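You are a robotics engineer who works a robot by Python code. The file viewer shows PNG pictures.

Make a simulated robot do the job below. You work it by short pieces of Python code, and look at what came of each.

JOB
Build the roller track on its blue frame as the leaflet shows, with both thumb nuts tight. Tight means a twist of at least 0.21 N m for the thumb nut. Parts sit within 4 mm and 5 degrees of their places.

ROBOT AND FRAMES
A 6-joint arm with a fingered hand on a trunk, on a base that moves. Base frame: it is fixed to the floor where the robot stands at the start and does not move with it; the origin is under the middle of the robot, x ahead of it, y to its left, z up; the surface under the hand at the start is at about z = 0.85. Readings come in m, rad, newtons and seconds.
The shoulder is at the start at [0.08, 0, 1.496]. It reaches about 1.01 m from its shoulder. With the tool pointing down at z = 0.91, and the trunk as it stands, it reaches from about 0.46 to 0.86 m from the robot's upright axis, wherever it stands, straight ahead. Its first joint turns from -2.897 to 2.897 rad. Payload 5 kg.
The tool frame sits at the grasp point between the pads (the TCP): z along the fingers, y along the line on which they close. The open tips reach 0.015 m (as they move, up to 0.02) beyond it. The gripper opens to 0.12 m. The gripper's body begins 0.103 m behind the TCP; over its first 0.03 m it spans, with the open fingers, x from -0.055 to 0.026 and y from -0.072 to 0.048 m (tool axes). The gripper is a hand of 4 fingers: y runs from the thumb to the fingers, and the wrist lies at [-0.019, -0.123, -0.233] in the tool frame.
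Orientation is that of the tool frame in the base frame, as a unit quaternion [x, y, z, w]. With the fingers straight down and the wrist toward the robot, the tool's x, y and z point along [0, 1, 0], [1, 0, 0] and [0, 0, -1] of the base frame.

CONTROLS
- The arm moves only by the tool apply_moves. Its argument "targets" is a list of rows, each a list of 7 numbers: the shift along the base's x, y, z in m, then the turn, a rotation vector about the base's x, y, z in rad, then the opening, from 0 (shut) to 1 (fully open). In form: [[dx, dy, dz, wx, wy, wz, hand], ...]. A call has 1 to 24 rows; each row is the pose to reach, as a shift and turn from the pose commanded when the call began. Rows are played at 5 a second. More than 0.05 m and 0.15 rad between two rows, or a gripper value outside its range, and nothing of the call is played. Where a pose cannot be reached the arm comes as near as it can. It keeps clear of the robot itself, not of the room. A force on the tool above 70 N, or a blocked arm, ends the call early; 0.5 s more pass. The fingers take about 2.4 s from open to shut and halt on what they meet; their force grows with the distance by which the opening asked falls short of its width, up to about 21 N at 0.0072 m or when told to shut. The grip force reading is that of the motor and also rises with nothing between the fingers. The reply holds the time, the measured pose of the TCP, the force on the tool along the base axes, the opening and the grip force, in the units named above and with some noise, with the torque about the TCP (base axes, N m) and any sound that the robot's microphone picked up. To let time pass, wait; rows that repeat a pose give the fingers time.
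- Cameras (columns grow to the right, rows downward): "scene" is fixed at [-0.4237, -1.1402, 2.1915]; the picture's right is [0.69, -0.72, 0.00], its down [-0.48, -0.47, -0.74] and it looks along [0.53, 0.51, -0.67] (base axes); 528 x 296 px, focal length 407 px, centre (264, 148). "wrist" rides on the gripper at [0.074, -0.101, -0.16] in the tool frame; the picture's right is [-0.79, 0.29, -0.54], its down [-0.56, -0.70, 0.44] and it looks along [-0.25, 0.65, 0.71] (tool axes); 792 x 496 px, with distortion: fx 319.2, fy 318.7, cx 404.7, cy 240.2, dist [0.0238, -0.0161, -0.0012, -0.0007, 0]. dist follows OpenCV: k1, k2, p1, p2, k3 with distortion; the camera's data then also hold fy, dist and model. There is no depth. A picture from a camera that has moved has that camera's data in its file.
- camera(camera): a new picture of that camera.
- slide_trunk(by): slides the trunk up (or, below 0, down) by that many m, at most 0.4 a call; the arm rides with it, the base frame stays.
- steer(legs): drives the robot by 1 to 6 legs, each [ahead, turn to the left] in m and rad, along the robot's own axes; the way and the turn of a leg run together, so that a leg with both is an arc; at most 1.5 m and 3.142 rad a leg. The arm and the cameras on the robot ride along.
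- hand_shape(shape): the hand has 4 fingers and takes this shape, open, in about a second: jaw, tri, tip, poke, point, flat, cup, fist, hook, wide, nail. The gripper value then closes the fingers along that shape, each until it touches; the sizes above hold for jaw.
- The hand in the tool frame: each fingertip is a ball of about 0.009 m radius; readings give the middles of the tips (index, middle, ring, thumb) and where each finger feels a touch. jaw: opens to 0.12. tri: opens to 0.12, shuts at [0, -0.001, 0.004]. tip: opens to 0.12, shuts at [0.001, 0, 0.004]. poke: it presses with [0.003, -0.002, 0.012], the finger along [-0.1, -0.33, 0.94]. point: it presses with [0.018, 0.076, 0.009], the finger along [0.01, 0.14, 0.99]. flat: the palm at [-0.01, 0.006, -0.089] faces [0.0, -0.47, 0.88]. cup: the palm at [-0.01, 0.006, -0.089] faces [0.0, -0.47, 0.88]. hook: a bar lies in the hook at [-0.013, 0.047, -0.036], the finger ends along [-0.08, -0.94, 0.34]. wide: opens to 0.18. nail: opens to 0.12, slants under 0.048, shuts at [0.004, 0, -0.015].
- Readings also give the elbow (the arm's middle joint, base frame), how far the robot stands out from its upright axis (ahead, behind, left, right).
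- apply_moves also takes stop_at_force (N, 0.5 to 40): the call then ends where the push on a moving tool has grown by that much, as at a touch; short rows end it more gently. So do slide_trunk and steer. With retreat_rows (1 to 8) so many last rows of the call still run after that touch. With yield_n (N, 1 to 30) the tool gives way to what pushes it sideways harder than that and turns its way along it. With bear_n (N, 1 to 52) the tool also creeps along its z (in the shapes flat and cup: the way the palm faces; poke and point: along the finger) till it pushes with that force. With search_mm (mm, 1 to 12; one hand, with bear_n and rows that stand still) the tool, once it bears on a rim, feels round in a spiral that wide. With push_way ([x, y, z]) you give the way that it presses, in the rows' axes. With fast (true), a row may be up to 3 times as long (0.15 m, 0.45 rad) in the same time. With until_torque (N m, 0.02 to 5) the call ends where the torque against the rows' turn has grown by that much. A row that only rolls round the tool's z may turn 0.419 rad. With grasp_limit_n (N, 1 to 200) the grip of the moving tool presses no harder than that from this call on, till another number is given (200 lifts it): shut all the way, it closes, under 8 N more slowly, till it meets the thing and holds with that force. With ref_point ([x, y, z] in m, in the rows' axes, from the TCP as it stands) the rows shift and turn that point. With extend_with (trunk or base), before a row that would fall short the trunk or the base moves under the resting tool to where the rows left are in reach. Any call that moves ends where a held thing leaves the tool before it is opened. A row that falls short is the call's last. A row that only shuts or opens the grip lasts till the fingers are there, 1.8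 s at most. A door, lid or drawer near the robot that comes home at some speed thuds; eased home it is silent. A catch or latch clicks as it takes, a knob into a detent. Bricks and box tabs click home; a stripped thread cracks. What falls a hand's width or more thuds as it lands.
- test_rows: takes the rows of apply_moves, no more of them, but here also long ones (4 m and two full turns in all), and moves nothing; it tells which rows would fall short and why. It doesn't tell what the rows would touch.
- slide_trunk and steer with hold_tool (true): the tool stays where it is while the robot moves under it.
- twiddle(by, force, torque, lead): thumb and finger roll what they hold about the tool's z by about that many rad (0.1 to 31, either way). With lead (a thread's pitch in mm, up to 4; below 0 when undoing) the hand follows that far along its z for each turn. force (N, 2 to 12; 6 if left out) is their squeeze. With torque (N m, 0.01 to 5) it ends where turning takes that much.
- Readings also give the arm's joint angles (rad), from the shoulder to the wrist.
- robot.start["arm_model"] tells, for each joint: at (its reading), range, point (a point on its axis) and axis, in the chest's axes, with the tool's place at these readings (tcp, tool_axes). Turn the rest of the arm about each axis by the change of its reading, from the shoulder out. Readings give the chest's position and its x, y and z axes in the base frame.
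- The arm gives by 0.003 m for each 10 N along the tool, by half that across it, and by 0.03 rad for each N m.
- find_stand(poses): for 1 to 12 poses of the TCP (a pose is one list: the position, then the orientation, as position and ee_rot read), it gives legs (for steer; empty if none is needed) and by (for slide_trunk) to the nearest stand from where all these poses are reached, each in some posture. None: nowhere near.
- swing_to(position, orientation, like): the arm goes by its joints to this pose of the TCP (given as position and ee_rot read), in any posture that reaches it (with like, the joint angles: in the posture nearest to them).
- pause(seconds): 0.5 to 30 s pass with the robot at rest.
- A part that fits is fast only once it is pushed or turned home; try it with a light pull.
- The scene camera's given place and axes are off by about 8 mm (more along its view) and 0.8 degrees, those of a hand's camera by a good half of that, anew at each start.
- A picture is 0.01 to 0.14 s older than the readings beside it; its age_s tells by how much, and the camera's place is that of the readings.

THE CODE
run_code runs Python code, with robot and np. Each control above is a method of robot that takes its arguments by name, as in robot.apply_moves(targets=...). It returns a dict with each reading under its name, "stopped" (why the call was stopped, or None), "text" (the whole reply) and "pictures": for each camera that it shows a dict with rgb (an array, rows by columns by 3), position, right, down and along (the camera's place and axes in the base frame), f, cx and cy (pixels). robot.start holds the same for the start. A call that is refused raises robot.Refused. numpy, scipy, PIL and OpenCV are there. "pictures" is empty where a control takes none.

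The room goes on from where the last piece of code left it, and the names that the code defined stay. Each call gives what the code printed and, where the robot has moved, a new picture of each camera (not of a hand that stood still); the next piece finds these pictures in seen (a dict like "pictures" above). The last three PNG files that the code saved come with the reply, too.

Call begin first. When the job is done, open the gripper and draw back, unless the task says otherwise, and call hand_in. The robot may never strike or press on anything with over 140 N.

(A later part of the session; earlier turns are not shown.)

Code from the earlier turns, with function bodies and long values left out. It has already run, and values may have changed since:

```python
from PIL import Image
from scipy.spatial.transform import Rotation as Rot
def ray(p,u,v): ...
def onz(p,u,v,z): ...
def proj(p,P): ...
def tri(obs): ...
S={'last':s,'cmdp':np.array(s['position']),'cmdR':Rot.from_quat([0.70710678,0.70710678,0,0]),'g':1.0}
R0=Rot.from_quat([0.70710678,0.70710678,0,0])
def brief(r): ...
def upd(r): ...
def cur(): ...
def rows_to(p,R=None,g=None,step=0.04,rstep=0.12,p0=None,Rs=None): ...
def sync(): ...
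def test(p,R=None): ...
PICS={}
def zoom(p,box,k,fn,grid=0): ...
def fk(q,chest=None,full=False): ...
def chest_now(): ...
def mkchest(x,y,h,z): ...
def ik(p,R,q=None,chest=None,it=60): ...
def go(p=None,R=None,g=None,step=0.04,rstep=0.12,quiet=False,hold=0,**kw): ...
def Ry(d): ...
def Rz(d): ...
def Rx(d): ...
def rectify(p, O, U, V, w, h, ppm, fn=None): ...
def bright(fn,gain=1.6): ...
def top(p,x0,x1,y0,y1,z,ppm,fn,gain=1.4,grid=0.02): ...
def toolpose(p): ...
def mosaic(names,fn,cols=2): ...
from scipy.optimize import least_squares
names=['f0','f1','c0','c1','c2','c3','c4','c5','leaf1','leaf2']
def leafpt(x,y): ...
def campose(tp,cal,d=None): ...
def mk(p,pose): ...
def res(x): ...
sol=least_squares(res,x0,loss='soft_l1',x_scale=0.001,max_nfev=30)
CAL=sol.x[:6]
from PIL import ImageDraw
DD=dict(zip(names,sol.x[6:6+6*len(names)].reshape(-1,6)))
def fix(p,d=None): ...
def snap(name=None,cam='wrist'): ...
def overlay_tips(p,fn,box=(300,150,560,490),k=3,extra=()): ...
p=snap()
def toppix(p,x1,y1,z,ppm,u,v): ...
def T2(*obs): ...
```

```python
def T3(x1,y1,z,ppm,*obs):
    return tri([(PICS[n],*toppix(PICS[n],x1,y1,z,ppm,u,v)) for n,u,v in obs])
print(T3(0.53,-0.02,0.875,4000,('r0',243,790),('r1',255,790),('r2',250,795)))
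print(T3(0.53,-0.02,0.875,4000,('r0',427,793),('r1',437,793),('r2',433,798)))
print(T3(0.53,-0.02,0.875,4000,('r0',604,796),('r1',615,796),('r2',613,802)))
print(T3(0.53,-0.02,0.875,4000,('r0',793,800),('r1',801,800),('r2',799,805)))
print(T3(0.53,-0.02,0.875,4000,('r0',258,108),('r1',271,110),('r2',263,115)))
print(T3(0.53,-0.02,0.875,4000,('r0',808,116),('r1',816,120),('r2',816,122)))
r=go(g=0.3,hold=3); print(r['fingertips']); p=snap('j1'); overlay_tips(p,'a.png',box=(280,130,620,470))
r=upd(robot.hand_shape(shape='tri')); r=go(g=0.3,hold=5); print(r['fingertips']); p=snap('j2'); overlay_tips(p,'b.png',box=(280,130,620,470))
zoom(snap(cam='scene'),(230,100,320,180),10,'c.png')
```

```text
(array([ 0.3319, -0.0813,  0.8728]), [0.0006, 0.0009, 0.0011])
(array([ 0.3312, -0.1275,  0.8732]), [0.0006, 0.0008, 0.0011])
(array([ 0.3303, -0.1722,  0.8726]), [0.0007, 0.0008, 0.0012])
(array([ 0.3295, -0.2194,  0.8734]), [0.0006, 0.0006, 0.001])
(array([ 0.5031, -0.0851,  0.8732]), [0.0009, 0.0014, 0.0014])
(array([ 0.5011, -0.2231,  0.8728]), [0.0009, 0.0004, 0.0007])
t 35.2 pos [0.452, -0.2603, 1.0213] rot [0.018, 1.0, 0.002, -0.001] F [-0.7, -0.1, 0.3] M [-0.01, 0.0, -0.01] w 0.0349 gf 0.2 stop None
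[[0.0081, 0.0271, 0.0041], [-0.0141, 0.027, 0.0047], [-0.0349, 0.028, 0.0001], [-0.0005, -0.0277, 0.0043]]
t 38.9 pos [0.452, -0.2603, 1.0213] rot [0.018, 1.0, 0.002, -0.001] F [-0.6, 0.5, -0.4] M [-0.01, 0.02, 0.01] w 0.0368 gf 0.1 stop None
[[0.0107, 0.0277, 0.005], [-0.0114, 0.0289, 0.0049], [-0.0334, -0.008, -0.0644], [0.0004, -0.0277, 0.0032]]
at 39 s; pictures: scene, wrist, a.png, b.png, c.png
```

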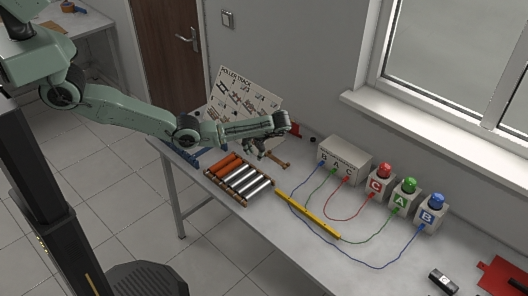

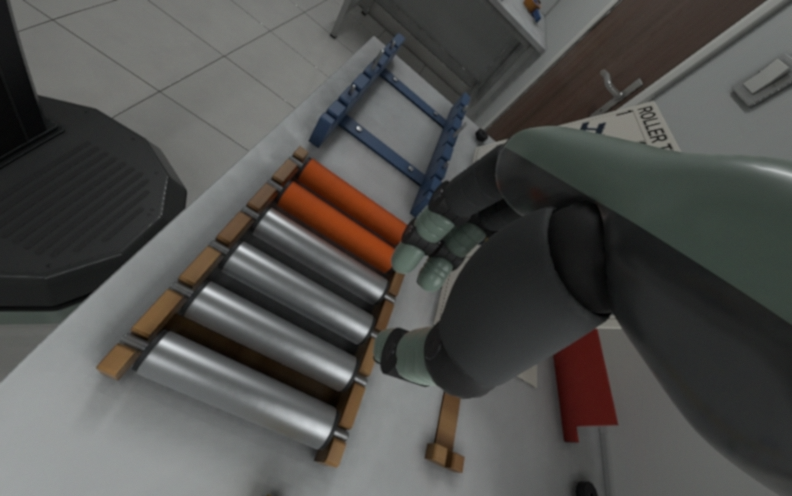

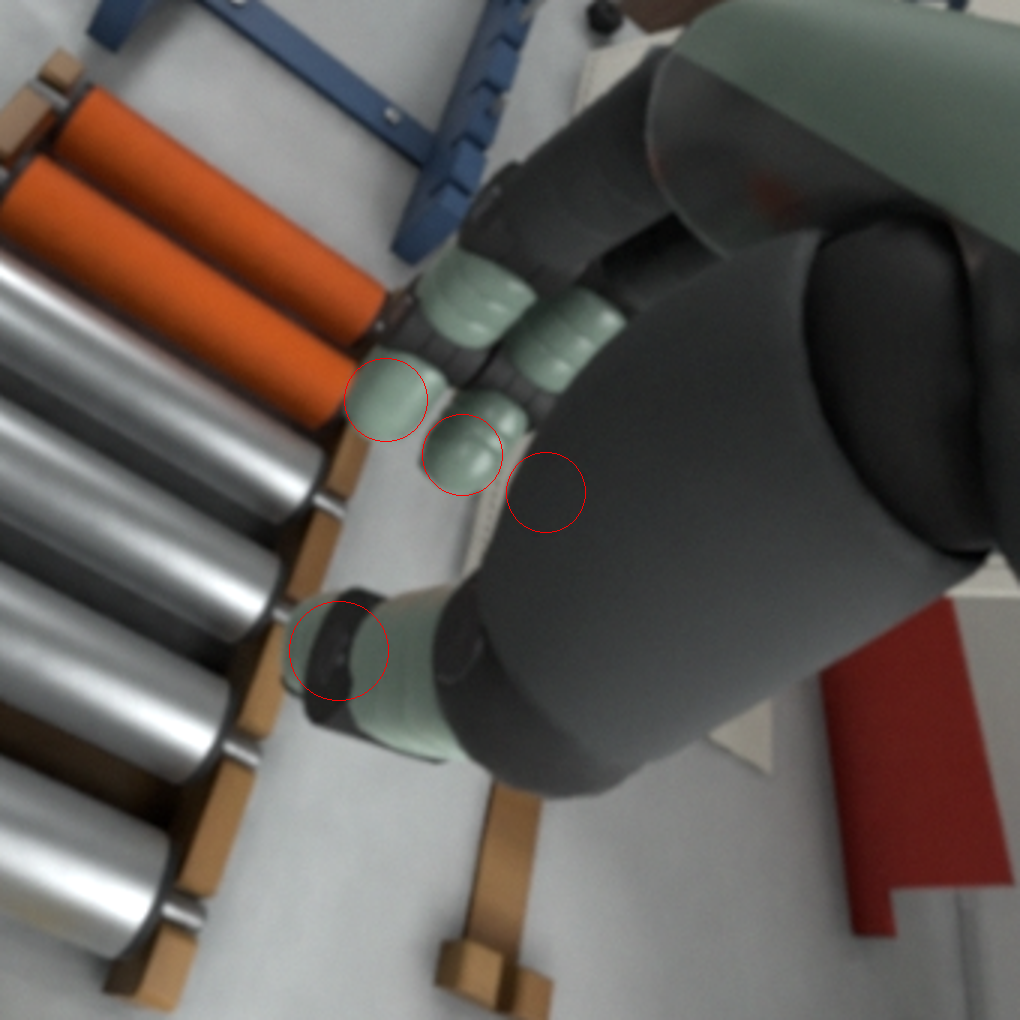

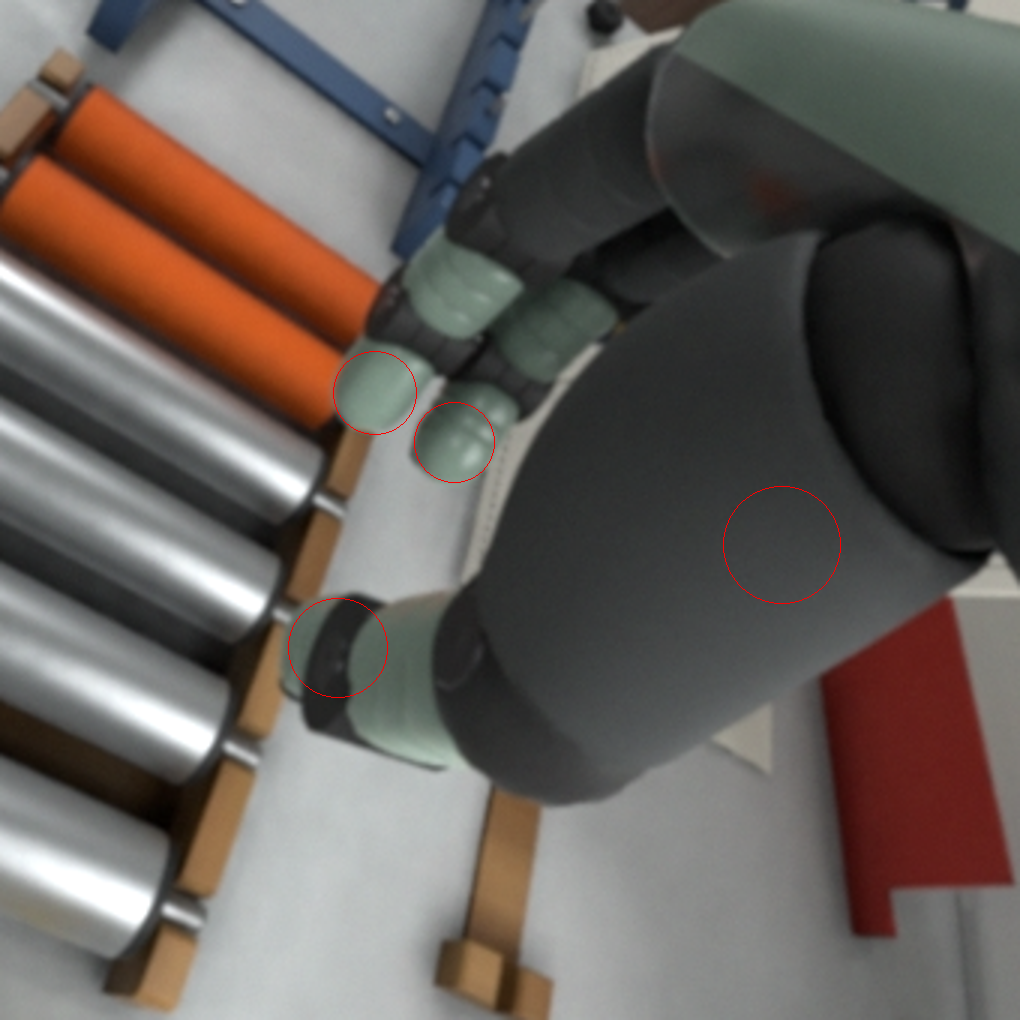

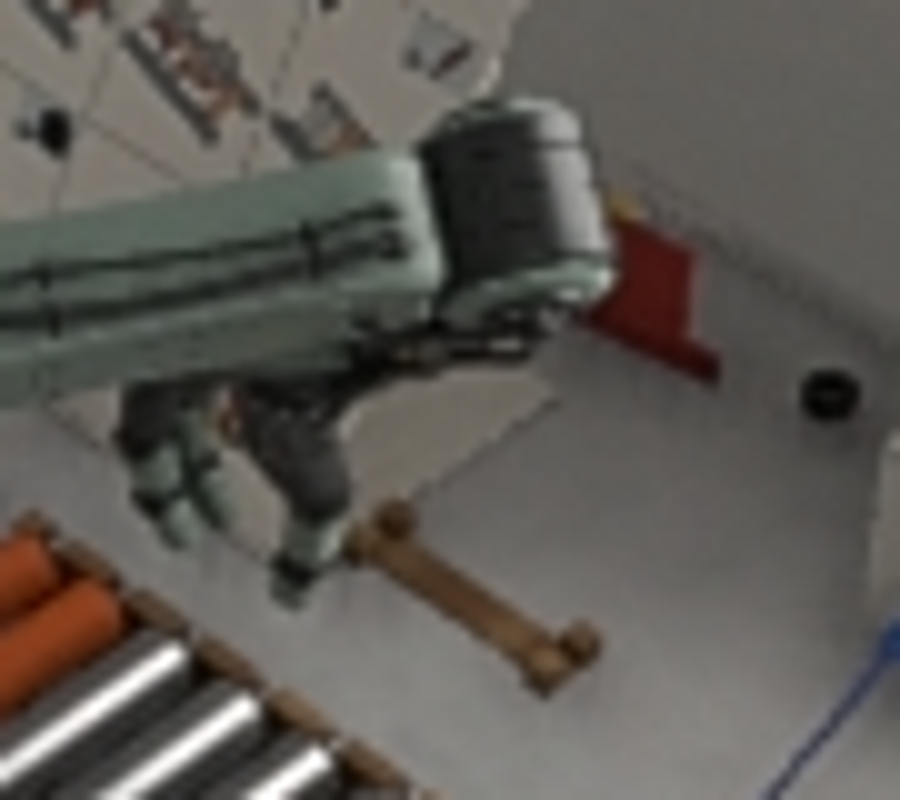

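```python
YAW=-1.0
EX=Rz(YAW).apply([1,0,0]);EY=Rz(YAW).apply([0,1,0]);EZ=np.array([0,0,1.])
FC=np.array([0.4211,0.1573,0.0])
def Rroll(th): return Rz(YAW)*Rx(-th)*Rz(90)*R0
def rackpos(k): return np.array([0.4158,-0.0832,0.872])-EY*0.046*k
def slotpos(i,z=0.884): return FC+EY*(0.12-0.048*(i-1))+EZ*z
def fine(n=2,tol=0.0004,rtol=0.003,**kw):
    for _ in range(n):
        p,R=cur(); e=S['cmdp']-p; w=(S['cmdR']*R.inv()).as_rotvec()
        if np.linalg.norm(e)<tol and np.linalg.norm(w)<rtol: break
        if np.linalg.norm(e)>0.01 or np.linalg.norm(w)>0.06: print('too far',e,w); break
        upd(robot.apply_moves(targets=[[*map(float,e),*map(float,w),S['g']]]*3,**kw))
    p,R=cur(); print('fine',p,'err',p-S['cmdp'],(R*S['cmdR'].inv()).as_rotvec())
def cyl_lines(p,c,a,r,h0,h1,n=24):
    a=np.array(a)/np.linalg.norm(a); u=np.cross(a,[0.3,0.2,0.9]);u/=np.linalg.norm(u);v=np.cross(a,u);L=[]
    t=np.linspace(0,2*np.pi,n+1)[:,None]
    for h in (h0,h1): L.append(c+a*h+r*(np.cos(t)*u+np.sin(t)*v))
    d=p['position']-c; d=d-a*(d@a); D=np.linalg.norm(d); d/=D; e=np.cross(a,d); cs=r/D; sn=np.sqrt(1-cs*cs)
    for sg in (1,-1): L.append(c+r*(cs*d+sg*sn*e)+np.linspace(h0,h1,8)[:,None]*a)
    return L
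def roller_lines(p,c,a):
    return cyl_lines(p,c,a,0.016,-0.073,0.073)+cyl_lines(p,c,a,0.003,0.077,0.092,10)+cyl_lines(p,c,a,0.003,-0.092,-0.077,10)
def show(p,lines,fn,box=(0,0,792,496),k=2,gain=1.4,tips=True,grid=0):
    im=Image.fromarray(np.clip(p['rgb']*gain,0,255).astype('u1')).crop(box); im=im.resize((int(im.width*k),int(im.height*k)),Image.BICUBIC); d=ImageDraw.Draw(im)
    for L in lines:
        L=np.atleast_2d(L); c=(L-p['position']); dep=c@p['along']
        if (dep<0.02).any() or (np.linalg.norm(c,axis=1)/dep).max()>2.1: continue
        uv=(proj(p,L)-box[:2]+.5)*k
        if len(uv)==1: x,y=uv[0]; d.ellipse([x-3,y-3,x+3,y+3],outline=(0,255,255))
        else: d.line([tuple(x) for x in uv],fill=(0,255,0))
    if grid:
        for u in range((box[0]//grid+1)*grid,box[2],grid):
            x=(u-box[0]+.5)*k; d.line([(x,0),(x,8)],fill=(255,255,0)); d.text((x+2,8),str(u),fill=(255,255,0))
        for v in range((box[1]//grid+1)*grid,box[3],grid):
            y=(v-box[1]+.5)*k; d.line([(0,y),(8,y)],fill=(255,255,0)); d.text((10,y-4),str(v),fill=(255,255,0))
    im.save(fn)
TH=18
GO=np.array([0,0,0.004])
for P in (rackpos(0),rackpos(5),slotpos(1),slotpos(6),slotpos(1,0.97)):
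    print(ik(P,Rroll(TH)),ik(P,Rroll(0))[1:])
R=Rroll(TH); P=rackpos(0)-R.apply(GO)
go(P+[0,0,0.06],R,g=0.33,hold=2); fine()
p=snap('h0'); show(p,sum([roller_lines(p,rackpos(k),EX) for k in range(3)],[]),'a.png')
```

```text
(array([ 0.2372,  0.4097,  0.    ,  1.2567,  0.3277, -1.733 , -1.7502]), 0.0001, 0.274) (0.0, 0.247)
(array([ 0.6003,  0.7309,  0.    ,  0.6967,  0.2752, -1.6137, -2.1698]), 0.0001, 0.393) (0.0309, 0.038)
(array([-0.4144,  0.529 ,  0.    ,  1.0962,  0.3016, -1.4866, -1.1457]), 0.0, 0.521) (0.0, 0.592)
(array([ 0.0119,  0.3767,  0.    ,  1.3433,  0.3351, -1.7106, -1.5188]), 0.0, 0.297) (0.0, 0.3)
(array([-0.4144,  0.5444,  0.    ,  1.3223,  0.3039, -1.7172, -1.0738]), 0.0, 0.29) (0.0, 0.391)
t 40.6 pos [0.4189, -0.0844, 0.9354] rot [0.01, 0.988, -0.155, -0.002] F [0.1, -0.2, 0.5] M [0.02, -0.01, 0.03] w 0.0389 gf 0.1 stop None
 DEV [ 0.0031 -0.0024 -0.0004] [ 0.0029  0.0008 -0.0029]
fine [ 0.4149 -0.0829  0.9355] err [-0.0009 -0.0009 -0.0003] [ 0.0009 -0.0015 -0.0046]
at 42 s; pictures: scene, wrist, a.png
```

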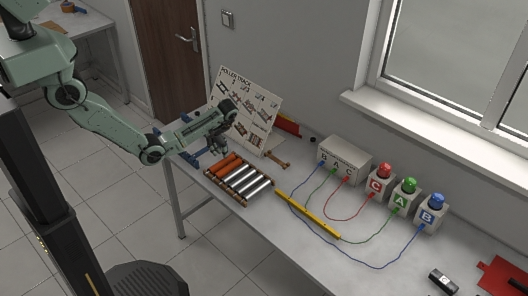

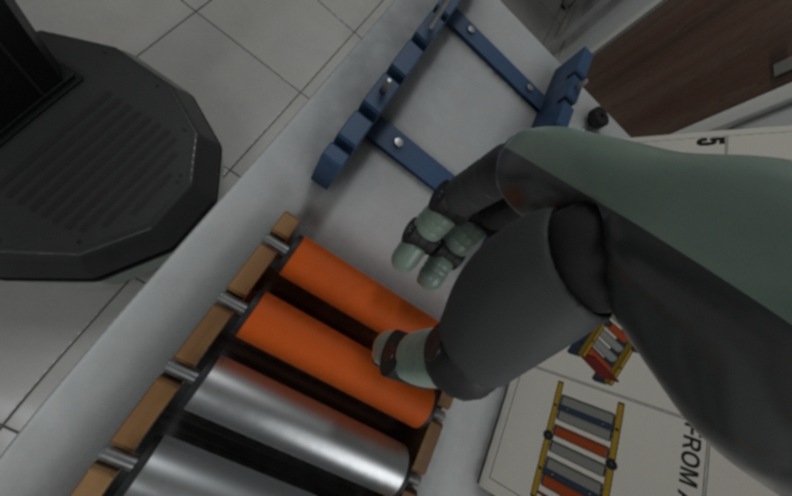

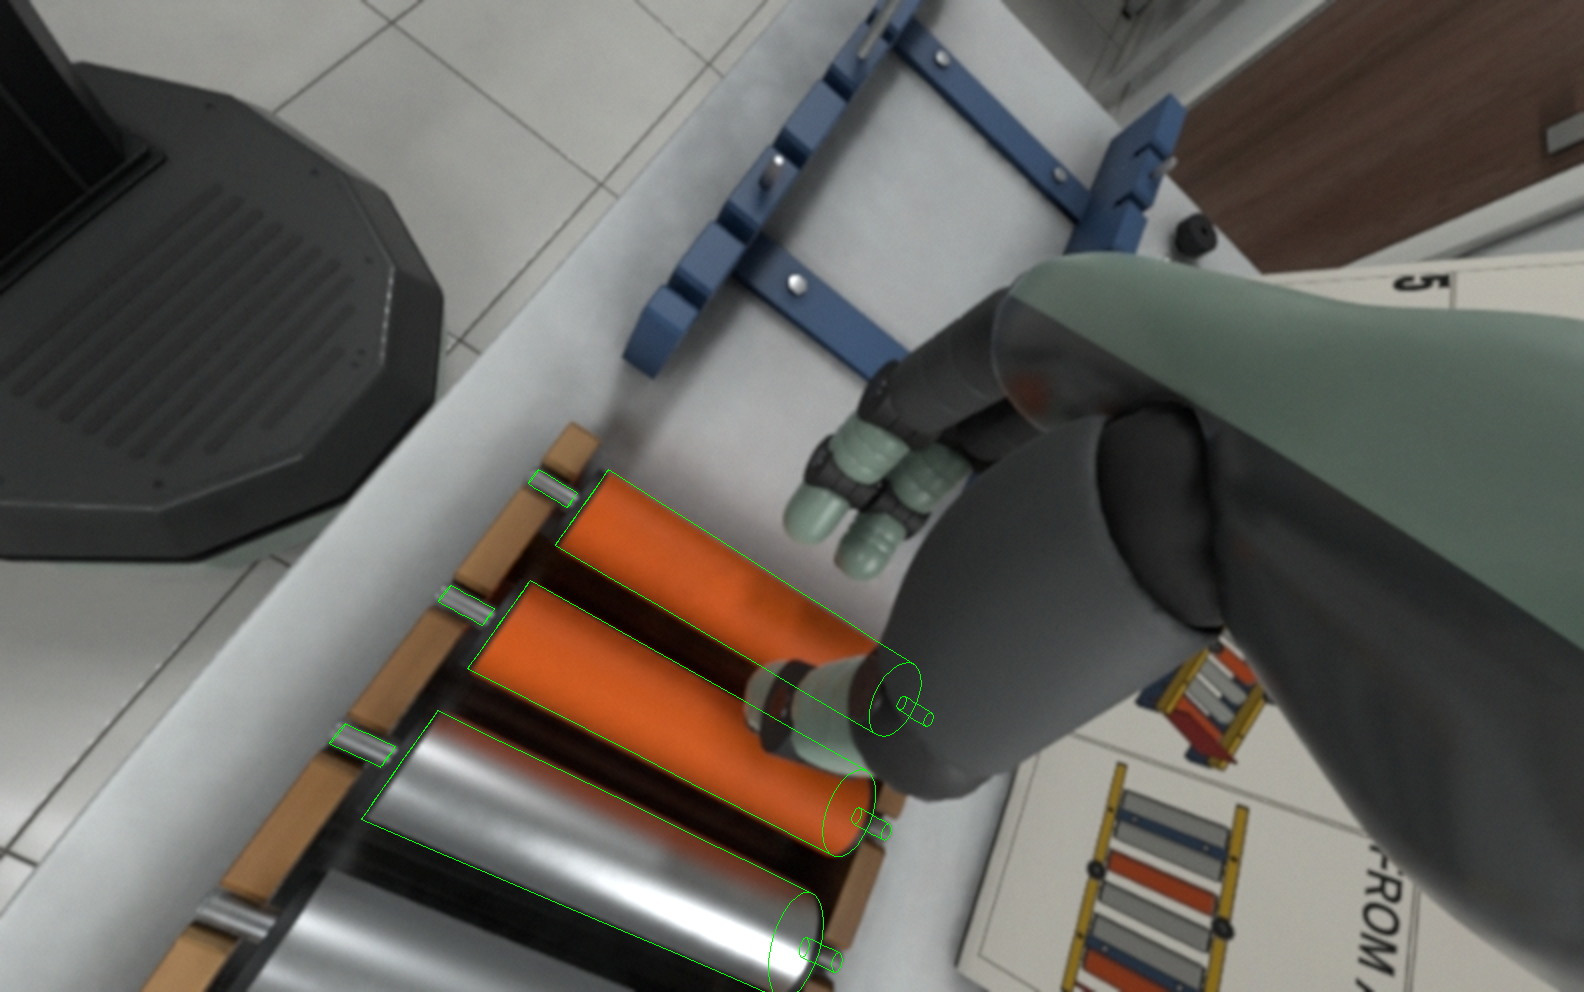

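```python
def fine(n=3,tol=0.0006,rtol=0.004,gain=0.65,quiet=False,**kw):
    for i in range(n):
        p,R=cur(); e=S['cmdp']-p; w=(S['cmdR']*R.inv()).as_rotvec()
        if np.linalg.norm(e)<tol and np.linalg.norm(w)<rtol: break
        if np.linalg.norm(e)>0.01 or np.linalg.norm(w)>0.06: print('too far',e,w); break
        upd(robot.apply_moves(targets=[[*map(float,e*gain),*map(float,w*gain),S['g']]]*3,**kw))
    p,R=cur()
    if not quiet: print('fine',p,'err',p-S['cmdp'],(R*S['cmdR'].inv()).as_rotvec())
def tipsw():
    p,R=cur(); return p+R.apply(S['last']['fingertips'])
def info():
    r=S['last']; print('\n'.join(l for l in r['text'].split('\n') if not l.startswith(('chest','stands','trunk','robot x','elbow','joint angles'))))
P=rackpos(0)-R.apply(GO)+EY*0.002
go(P+[0,0,0.025],g=0.30,hold=2); fine()
print(tipsw()-rackpos(0))
r=go(P,step=0.004,stop_at_force=3); info(); print(tipsw()-rackpos(0))
```

```text
t 43.0 pos [0.4133, -0.0802, 0.9014] rot [0.009, 0.988, -0.155, -0.002] F [-0.9, -0.2, 0.1] M [0.04, -0.02, 0.01] w 0.0361 gf 0.0 stop None
fine [ 0.4157 -0.0808  0.9005] err [-0.0002 -0.0008 -0.0003] [ 0.001   0.0028 -0.0032]
[[-0.011   0.0271  0.0151]
 [ 0.0114  0.0262  0.015 ]
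 [ 0.0337  0.0139  0.0921]
 [-0.0008 -0.0248  0.0346]]
STOP stopped in row 7: the force on the tool changed by as much as was asked; the commanded pose now lies on the row's line, as far along as the tool got []
t 47.2 pos [0.4157, -0.0796, 0.879] rot [0.01, 0.988, -0.156, -0.003] F [1.1, 2.0, 1.0] M [-0.04, -0.01, 0.02] w 0.0361 gf 0.0 stop stopped in row 7: the force on the tool changed by as much as was asked; the commanded pose now lies on the row's line, as far along as the tool got
  > touch: [-, -, -, [0.0037, -0.0329, 0.0113]]
clock: 47.2
position: [0.4157, -0.0796, 0.879]
ee_rot: [0.01, 0.988, -0.156, -0.003]
contact_force: [1.1, 2.0, 1.0]
moment: [-0.04, -0.01, 0.02]
width: 0.0361
grip_force: 0.0
shape: tri
fingertips: [[0.0114, 0.0274, 0.0052], [-0.011, 0.027, 0.0054], [-0.0334, -0.008, -0.0644], [0.0004, -0.0266, 0.0033]]
touch: [-, -, -, [0.0037, -0.0329, 0.0113]]
joints allow a turn about the tool's z of: [4.363, -1.571]
stopped in row 7: the force on the tool changed by as much as was asked; the commanded pose now lies on the row's line, as far along as the tool got
[[-0.011   0.0283 -0.0064]
 [ 0.0114  0.0274 -0.0065]
 [ 0.0337  0.0151  0.0706]
 [-0.001  -0.0227  0.0121]]
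at 47 s; pictures: scene, wrist
```

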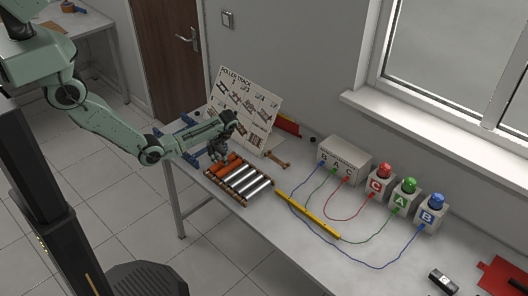

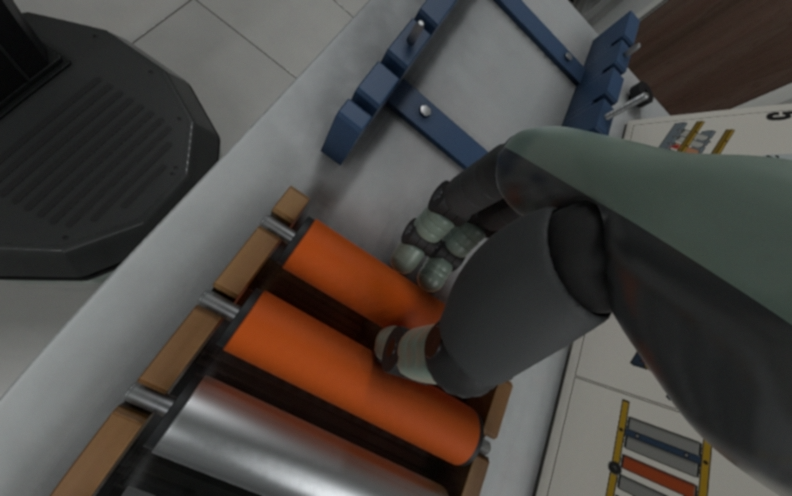

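```python
S['cmdR']=R
r=go(S['cmdp']+[0,0.0005,-0.002],step=0.001,stop_at_force=3); print(tipsw()-rackpos(0))
S['cmdR']=R
r=go(g=0.0,hold=2,grasp_limit_n=12); info(); print(tipsw()-rackpos(0))
```

```text
STOP stopped in row 3: the force on the tool changed by as much as was asked; the commanded pose now lies on the row's line, as far along as the tool got []
t 48.8 pos [0.4167, -0.0788, 0.8781] rot [0.011, 0.987, -0.158, -0.004] F [-0.8, 3.9, 2.8] M [-0.07, -0.02, -0.04] w 0.0354 gf 0.0 stop stopped in row 3: the force on the tool changed by as much as was asked; the commanded pose now lies on the row's line, as far along as the tool got
  > touch: [-, -, -, [0.0049, -0.0336, 0.0109]]
[[-0.01    0.0291 -0.0073]
 [ 0.0124  0.0281 -0.0075]
 [ 0.0349  0.0161  0.0696]
 [ 0.0003 -0.0232  0.0112]]
t 50.5 pos [0.4166, -0.08, 0.8777] rot [0.011, 0.988, -0.156, -0.004] F [0.8, -2.4, 1.6] M [-0.03, 0.03, 0.02] w 0.0277 gf 11.8 stop None
  > touch: [[0.0103, 0.0143, 0.0047], [-0.0118, 0.0153, 0.0055], -, [0.0003, -0.0177, 0.0029]]
clock: 50.5
position: [0.4166, -0.08, 0.8777]
ee_rot: [0.011, 0.988, -0.156, -0.004]
contact_force: [0.8, -2.4, 1.6]
mean force: [0.35, 0.82, 2.52]
moment: [-0.03, 0.03, 0.02]
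width: 0.0277
grip_force: 11.8
shape: tri
fingertips: [[0.0112, 0.0214, 0.004], [-0.0112, 0.0221, 0.0038], [-0.0331, -0.0062, -0.0749], [0.0006, -0.0236, 0.0027]]
touch: [[0.0103, 0.0143, 0.0047], [-0.0118, 0.0153, 0.0055], -, [0.0003, -0.0177, 0.0029]]
joints allow a turn about the tool's z of: [4.363, -1.571]
[[-0.01    0.0226 -0.0046]
 [ 0.0124  0.0228 -0.0048]
 [ 0.0346  0.0196  0.0787]
 [-0.0003 -0.0201  0.0104]]
at 50 s; pictures: scene, wrist
```

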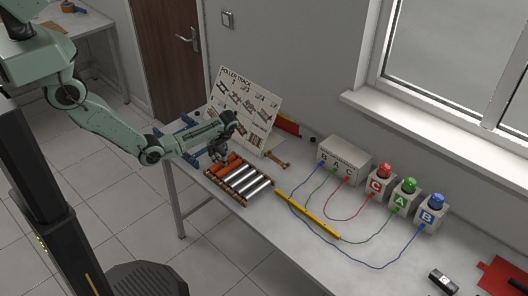

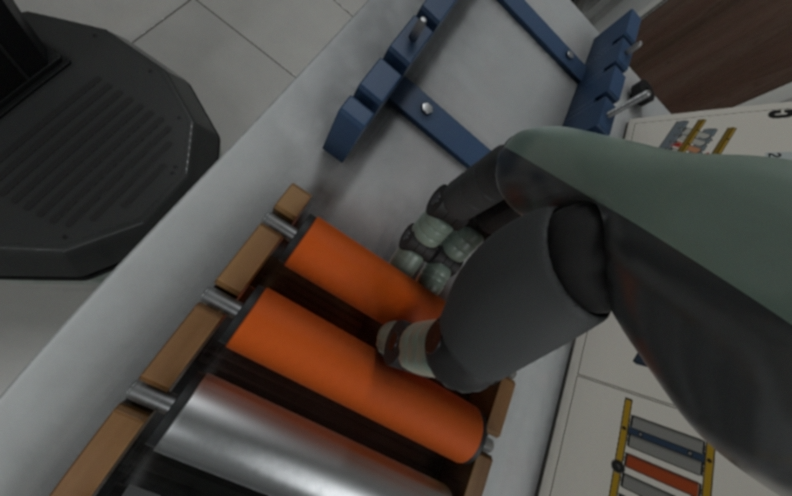

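```python
r=go(S['cmdp']+[0,0,0.016],step=0.003,hold=2); print(r['fingertips'])
r=go(S['cmdp']+[0,0,0.07],step=0.015,hold=4); info()
p=snap('g0'); t,Rt=p['tp']
show(p,roller_lines(p,t+Rt.apply([0.001,-0.0015,0.007]),Rt.apply([1,0,0])),'a.png',box=(200,130,560,450),k=4)
```

```text
t 52.1 pos [0.4158, -0.0803, 0.8918] rot [0.011, 0.988, -0.156, -0.004] F [-0.7, -0.2, -1.6] M [-0.01, 0.03, -0.01] w 0.0277 gf 11.6 stop None
  > touch: [[0.0106, 0.0149, 0.005], [-0.0114, 0.0151, 0.0045], -, [0.0006, -0.0159, 0.0053]]
[[0.0112, 0.0214, 0.004], [-0.0112, 0.0221, 0.0038], [-0.0334, -0.005, -0.0768], [0.0006, -0.0236, 0.0027]]
t 54.0 pos [0.4171, -0.0811, 0.9634] rot [0.011, 0.988, -0.156, -0.004] F [0.2, -0.2, -2.3] M [-0.02, 0.05, 0.04] w 0.0277 gf 11.9 stop None
  > touch: [[0.0111, 0.0143, 0.0048], [-0.0103, 0.015, 0.0052], -, [-0.0001, -0.0163, 0.0044]]
clock: 54.0
position: [0.4171, -0.0811, 0.9634]
ee_rot: [0.011, 0.988, -0.156, -0.004]
contact_force: [0.2, -0.2, -2.3]
mean force: [-0.23, 0.16, -1.71]
moment: [-0.02, 0.05, 0.04]
width: 0.0277
grip_force: 11.9
shape: tri
fingertips: [[0.0112, 0.0214, 0.004], [-0.0112, 0.0221, 0.0038], [-0.0334, -0.005, -0.0768], [0.0006, -0.0236, 0.0027]]
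touch: [[0.0111, 0.0143, 0.0048], [-0.0103, 0.015, 0.0052], -, [-0.0001, -0.0163, 0.0044]]
joints allow a turn about the tool's z of: [3.316, 0.0]
at 54 s; pictures: scene, wrist, a.png
```

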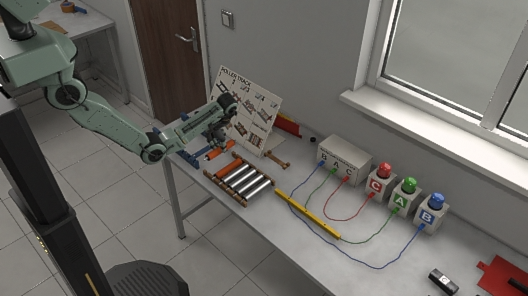

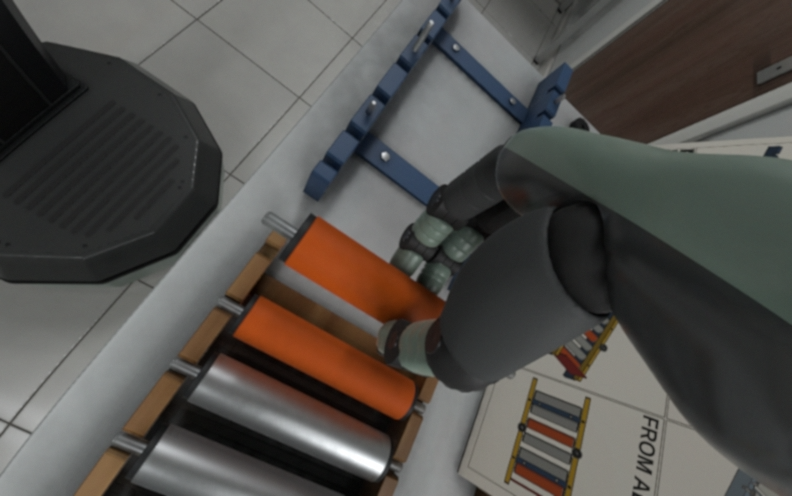

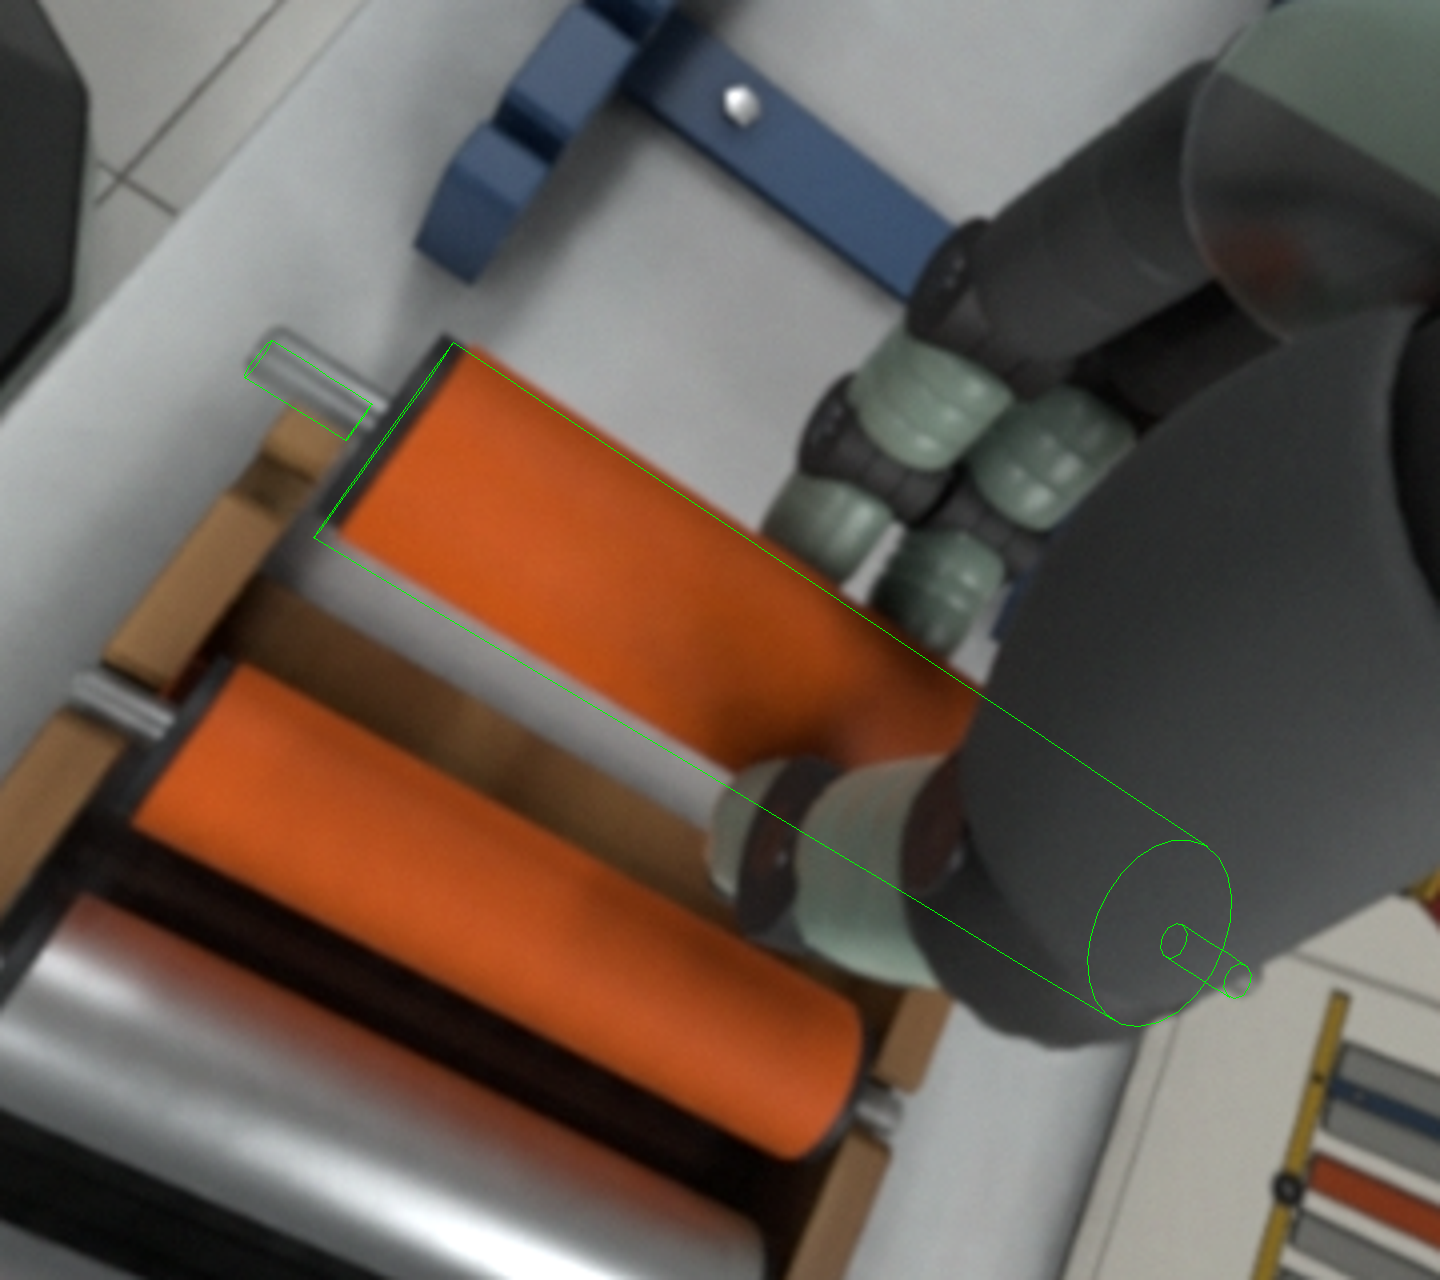

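```python
def px(box,k,u,v): return (box[0]+u/k-.5, box[1]+v/k-.5)
def fitroller(p,sil,ends,c0,a0=(0,0),w=(0.002,0.002,0.001,0.02,0.01)):
    t,Rt=p['tp']
    def mod(x):
        a=np.array([1,x[3],x[4]]);a/=np.linalg.norm(a); return t+Rt.apply(x[:3]),Rt.apply(a)
    x0=np.r_[c0,a0]
    def f(x):
        c,a=mod(x);o_=[]
        for u,v in sil:
            o,d=ray(p,u,v);n=np.cross(d,a);n/=np.linalg.norm(n);o_.append((abs((c-o)@n)-0.016)/0.0003)
        for (u,v),h in ends: o_+=list((proj(p,c+a*h)[0]-[u,v])/0.6)
        return np.r_[o_,(x-x0)/np.array(w)]
    so=least_squares(f,x0,x_scale=0.001); print('fit',so.x,np.round(so.fun,1)); return so.x
B=(200,130)
HX=fitroller(p,[px(B,4,*q) for q in [(478,345),(760,533),(985,685),(342,540),(540,657),(730,773)]],[(px(B,4,262,352),0.092),(px(B,4,1247,972),-0.092)],[0,0,0.0075])
def frame_lines(zt=0.895,zs=0.881):
    L=[]
    for sx in (-0.087,0.087):
        for dx in (-0.008,0.008):
            pts=[(0.175,0.85),(0.175,zt)]
            for i in range(6):
                y=0.12-0.048*i; pts+=[(y+0.004,zt),(y+0.004,zs),(y-0.004,zs),(y-0.004,zt)]
            pts+=[(-0.154,zt),(-0.154,0.875),(-0.160,0.875),(-0.160,zt),(-0.175,zt),(-0.175,0.85),(0,0.85),(0.175,0.85)]
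            P=np.array([FC+EX*(sx+dx)+EY*y+EZ*z for y,z in pts])
            L+=[P[i:i+2] for i in range(len(P)-1)]
        L.append(np.array([FC+EX*sx+EZ*zt,FC+EX*sx+EZ*0.928]))
        for y in (-0.096,0.096): L.append(np.array([FC+EX*sx+EY*y+EZ*zt,FC+EX*sx+EY*y+EZ*0.910]))
    return L
def pose_for(HX,c,th):
    R=Rroll(th); a=np.array([1,HX[3],HX[4]]);a/=np.linalg.norm(a)
    aw=R.apply(a); w=np.cross(aw,-EX); R=Rot.from_rotvec(w)*R
    return c-R.apply(HX[:3]),R
def held_lines(p,HX):
    t,Rt=p['tp'];a=np.array([1,HX[3],HX[4]]);a/=np.linalg.norm(a)
    return roller_lines(p,t+Rt.apply(HX[:3]),Rt.apply(a))
P,R=pose_for(HX,slotpos(3,0.957),TH); go(P,R,step=0.025,hold=2)
P,R=pose_for(HX,slotpos(3,0.915),TH); fine(); go(P,R,step=0.01,hold=2); fine()
p=snap('h1'); show(p,frame_lines()+held_lines(p,HX),'a.png',box=(100,50,560,496),k=3)
show(p,[],'b.png',box=(180,140,380,340),k=6,gain=2)
```

```text
fit [0.0011 0.0001 0.0061 0.0014 0.0097] [ 0.6  0.4 -0.6 -0.2 -0.8 -0.2  1.2 -1.  -0.6 -0.3  0.6  0.  -1.4  0.1  1. ]
t 56.9 pos [0.423, 0.1822, 0.9609] rot [0.008, 0.987, -0.157, -0.008] F [0.5, -0.1, -2.3] M [-0.01, -0.04, 0.0] w 0.0277 gf 11.7 stop None
  > touch: [[0.0113, 0.0154, 0.0053], [-0.0103, 0.0144, 0.005], -, [-0.0004, -0.016, 0.0046]]
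fine [0.4238 0.1829 0.963 ] err [ 0.0011 -0.0002  0.0002] [ 0.0028 -0.0029 -0.0022]
t 60.4 pos [0.4229, 0.184, 0.9208] rot [0.01, 0.988, -0.155, -0.005] F [-0.7, 0.2, -2.5] M [0.01, 0.01, 0.02] w 0.0269 gf 11.8 stop None
  > touch: [[0.0117, 0.0152, 0.0046], [-0.0129, 0.0157, 0.0049], -, [0.0, -0.0163, 0.005]]
fine [0.4229 0.1815 0.9205] err [ 0.0002 -0.0016 -0.0003] [-0.0054 -0.0025 -0.0002]
at 63 s; pictures: scene, wrist, a.png, b.png
```

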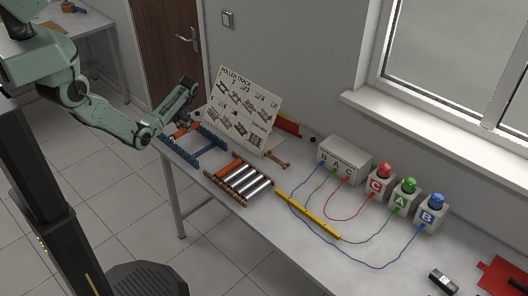

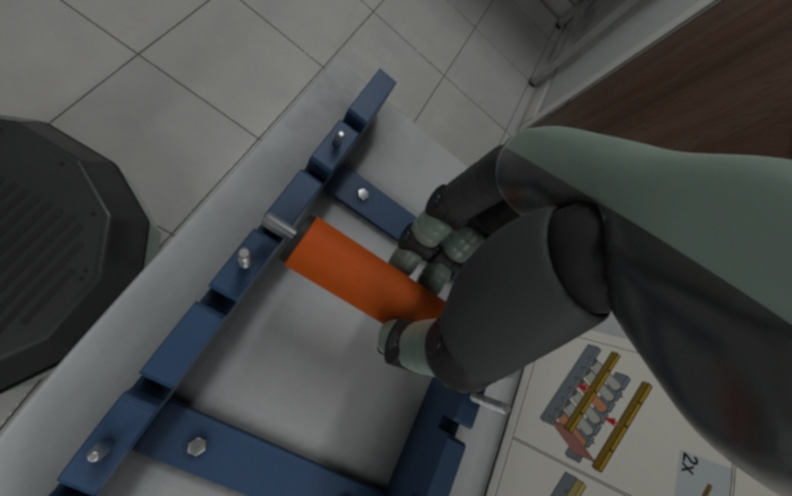

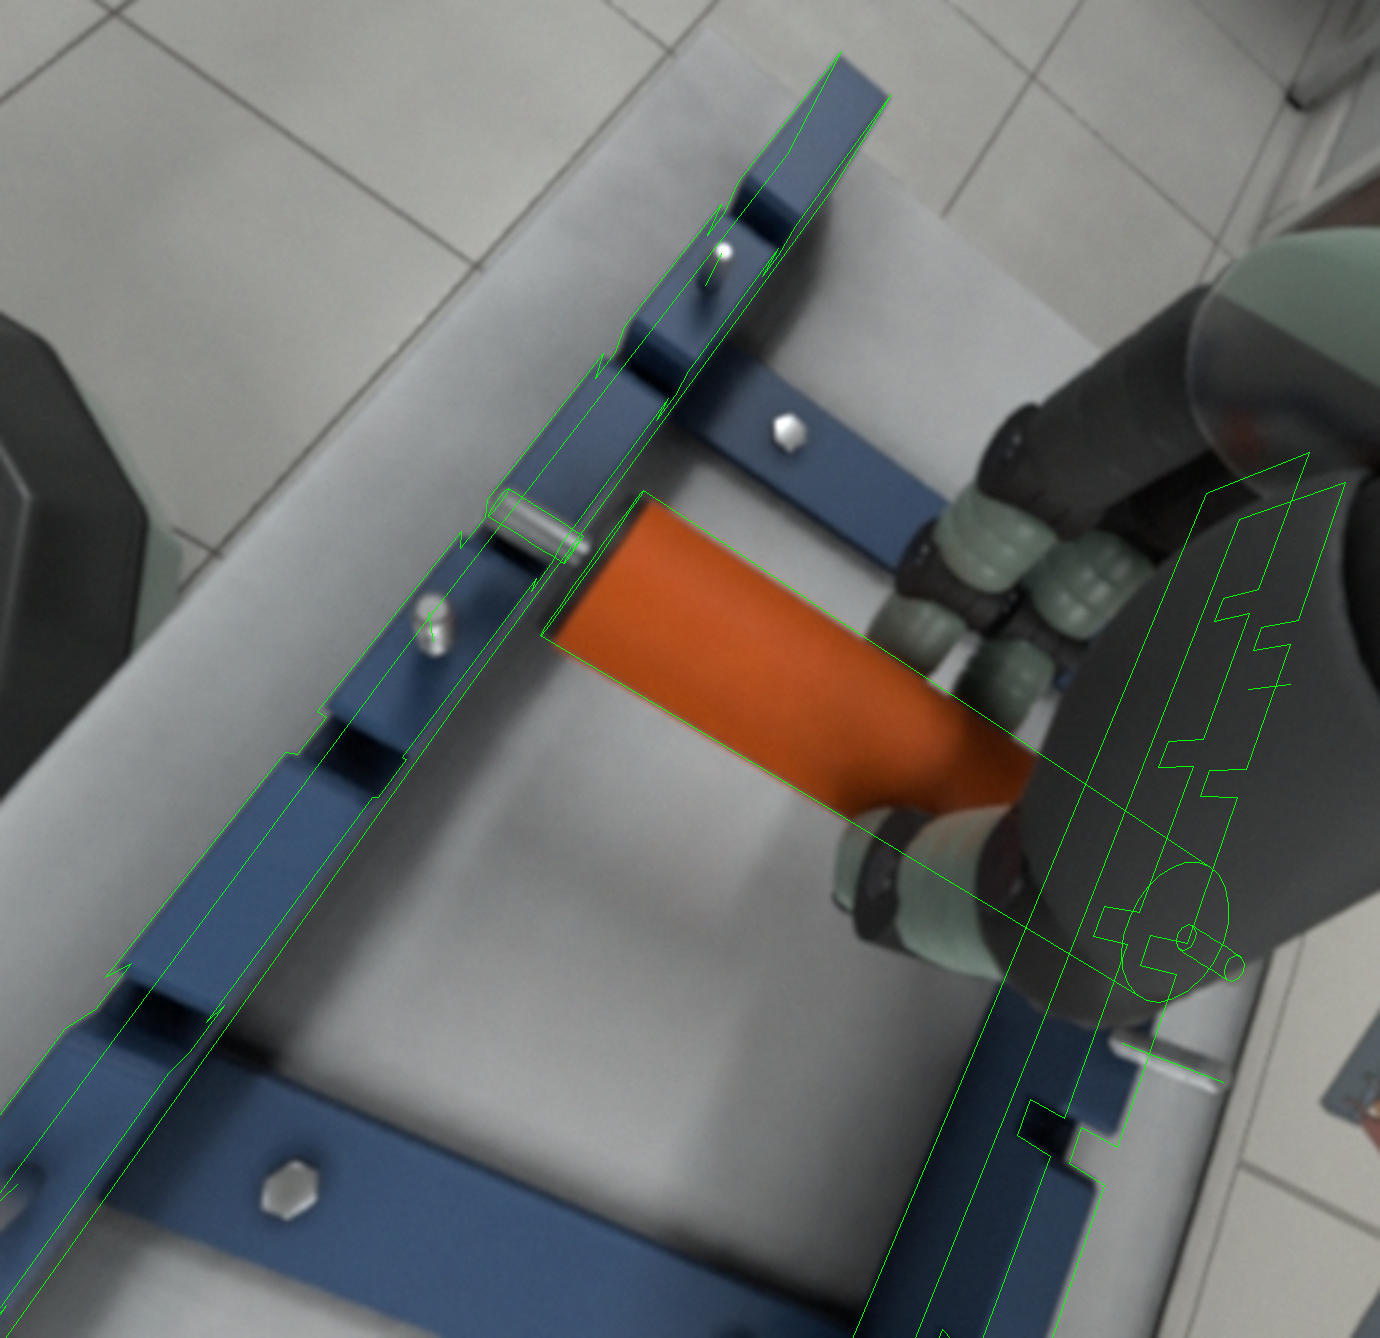

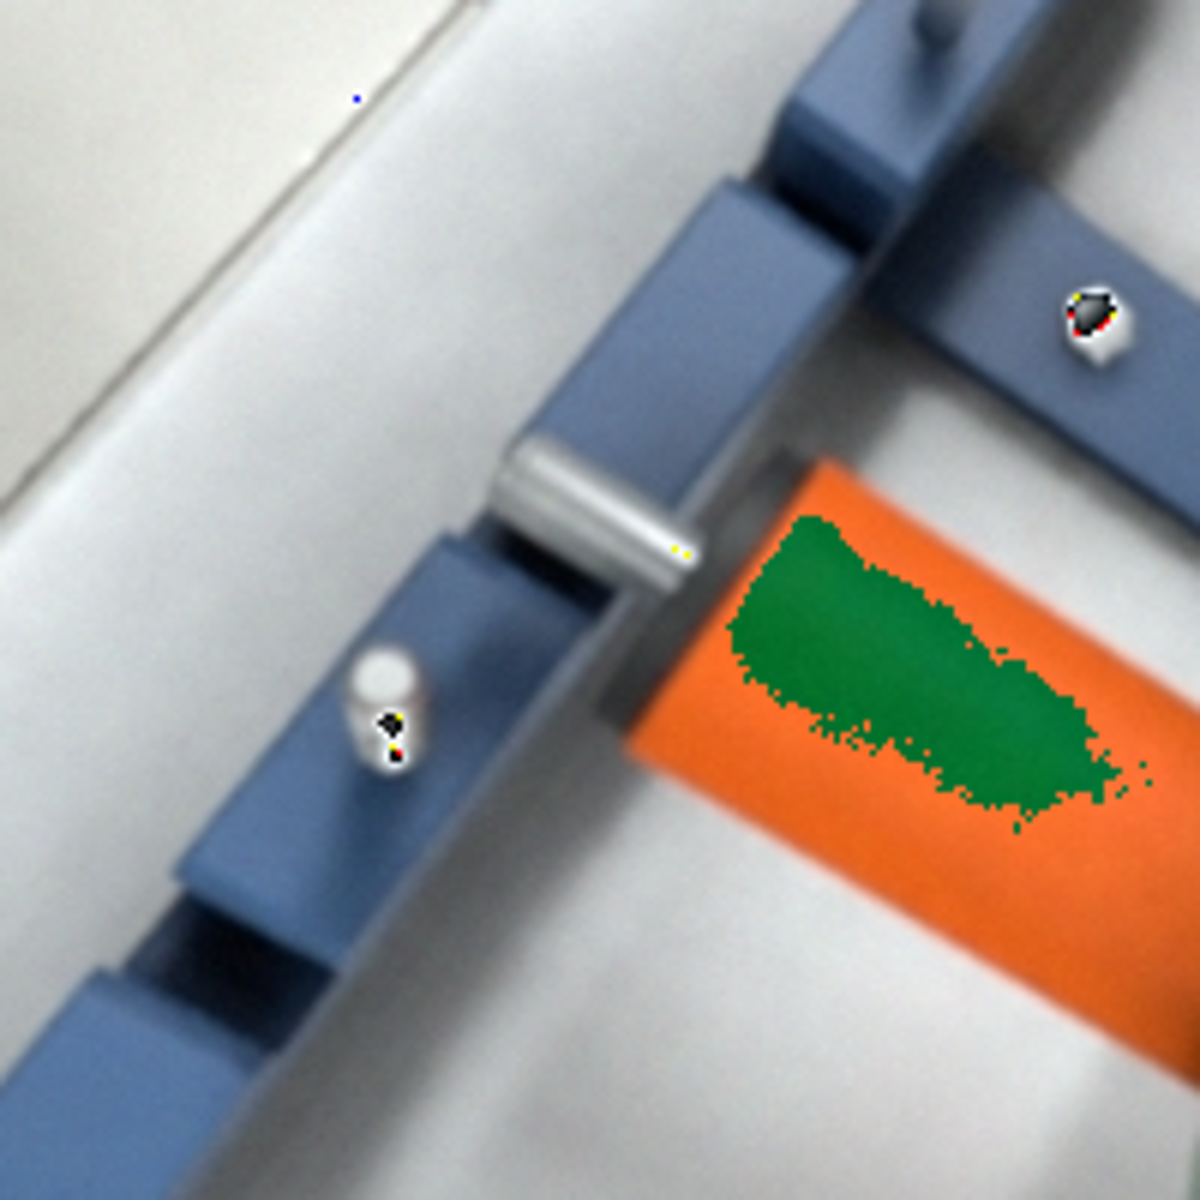

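```python
HX[0]=-0.0002
def show(p,lines,fn,box=(0,0,792,496),k=2,gain=1.4,grid=0):
    im=Image.fromarray(np.clip(p['rgb'].astype(float)*gain,0,255).astype('u1')).crop(box); im=im.resize((int(im.width*k),int(im.height*k)),Image.BICUBIC); d=ImageDraw.Draw(im)
    for L in lines:
        L=np.atleast_2d(L); c=(L-p['position']); dep=c@p['along']
        if (dep<0.02).any() or (np.linalg.norm(c,axis=1)/dep).max()>2.1: continue
        uv=(proj(p,L)-box[:2]+.5)*k
        if len(uv)==1: x,y=uv[0]; d.ellipse([x-3,y-3,x+3,y+3],outline=(0,255,255))
        else: d.line([tuple(x) for x in uv],fill=(0,255,0))
    if grid:
        for u in range((box[0]//grid+1)*grid,box[2],grid):
            x=(u-box[0]+.5)*k; d.line([(x,0),(x,8)],fill=(255,255,0)); d.text((x+2,8),str(u),fill=(255,255,0))
        for v in range((box[1]//grid+1)*grid,box[3],grid):
            y=(v-box[1]+.5)*k; d.line([(0,y),(8,y)],fill=(255,255,0)); d.text((10,y-4),str(v),fill=(255,255,0))
    if fn: im.save(fn)
    return im
def pause(t=0.5): return upd(robot.pause(seconds=t))
for i in range(2): print(pause()['position'])
P,R=pose_for(HX,slotpos(3,0.902),TH); go(P,R,step=0.004,hold=2)
for i in range(3): print(np.array(pause()['position'])-P)
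fine(1);
for i in range(2): print(np.array(pause()['position'])-P)
p=snap('h1'); show(p,frame_lines()+held_lines(p,HX),'a.png',box=(200,150,560,450),k=4);
```

```text
[0.4228, 0.1817, 0.9205]
[0.4228, 0.1816, 0.9205]
t 64.8 pos [0.4225, 0.1827, 0.9081] rot [0.009, 0.987, -0.159, -0.005] F [0.0, 0.3, -2.1] M [-0.03, -0.01, 0.03] w 0.0268 gf 11.8 stop None
  > touch: [[0.0119, 0.0164, 0.0053], [-0.0118, 0.0165, 0.0049], -, [-0.0002, -0.0159, 0.0054]]
[ 0.0011 -0.0004  0.0004]
[ 0.001  -0.0004  0.0003]
[ 0.001  -0.0004  0.0003]
fine [0.4224 0.1828 0.9082] err [ 0.001  -0.0003  0.0004] [0.0029 0.0056 0.0005]
[ 0.0011 -0.0003  0.0005]
[ 0.0011 -0.0003  0.0005]
at 68 s; pictures: scene, wrist, a.png
```

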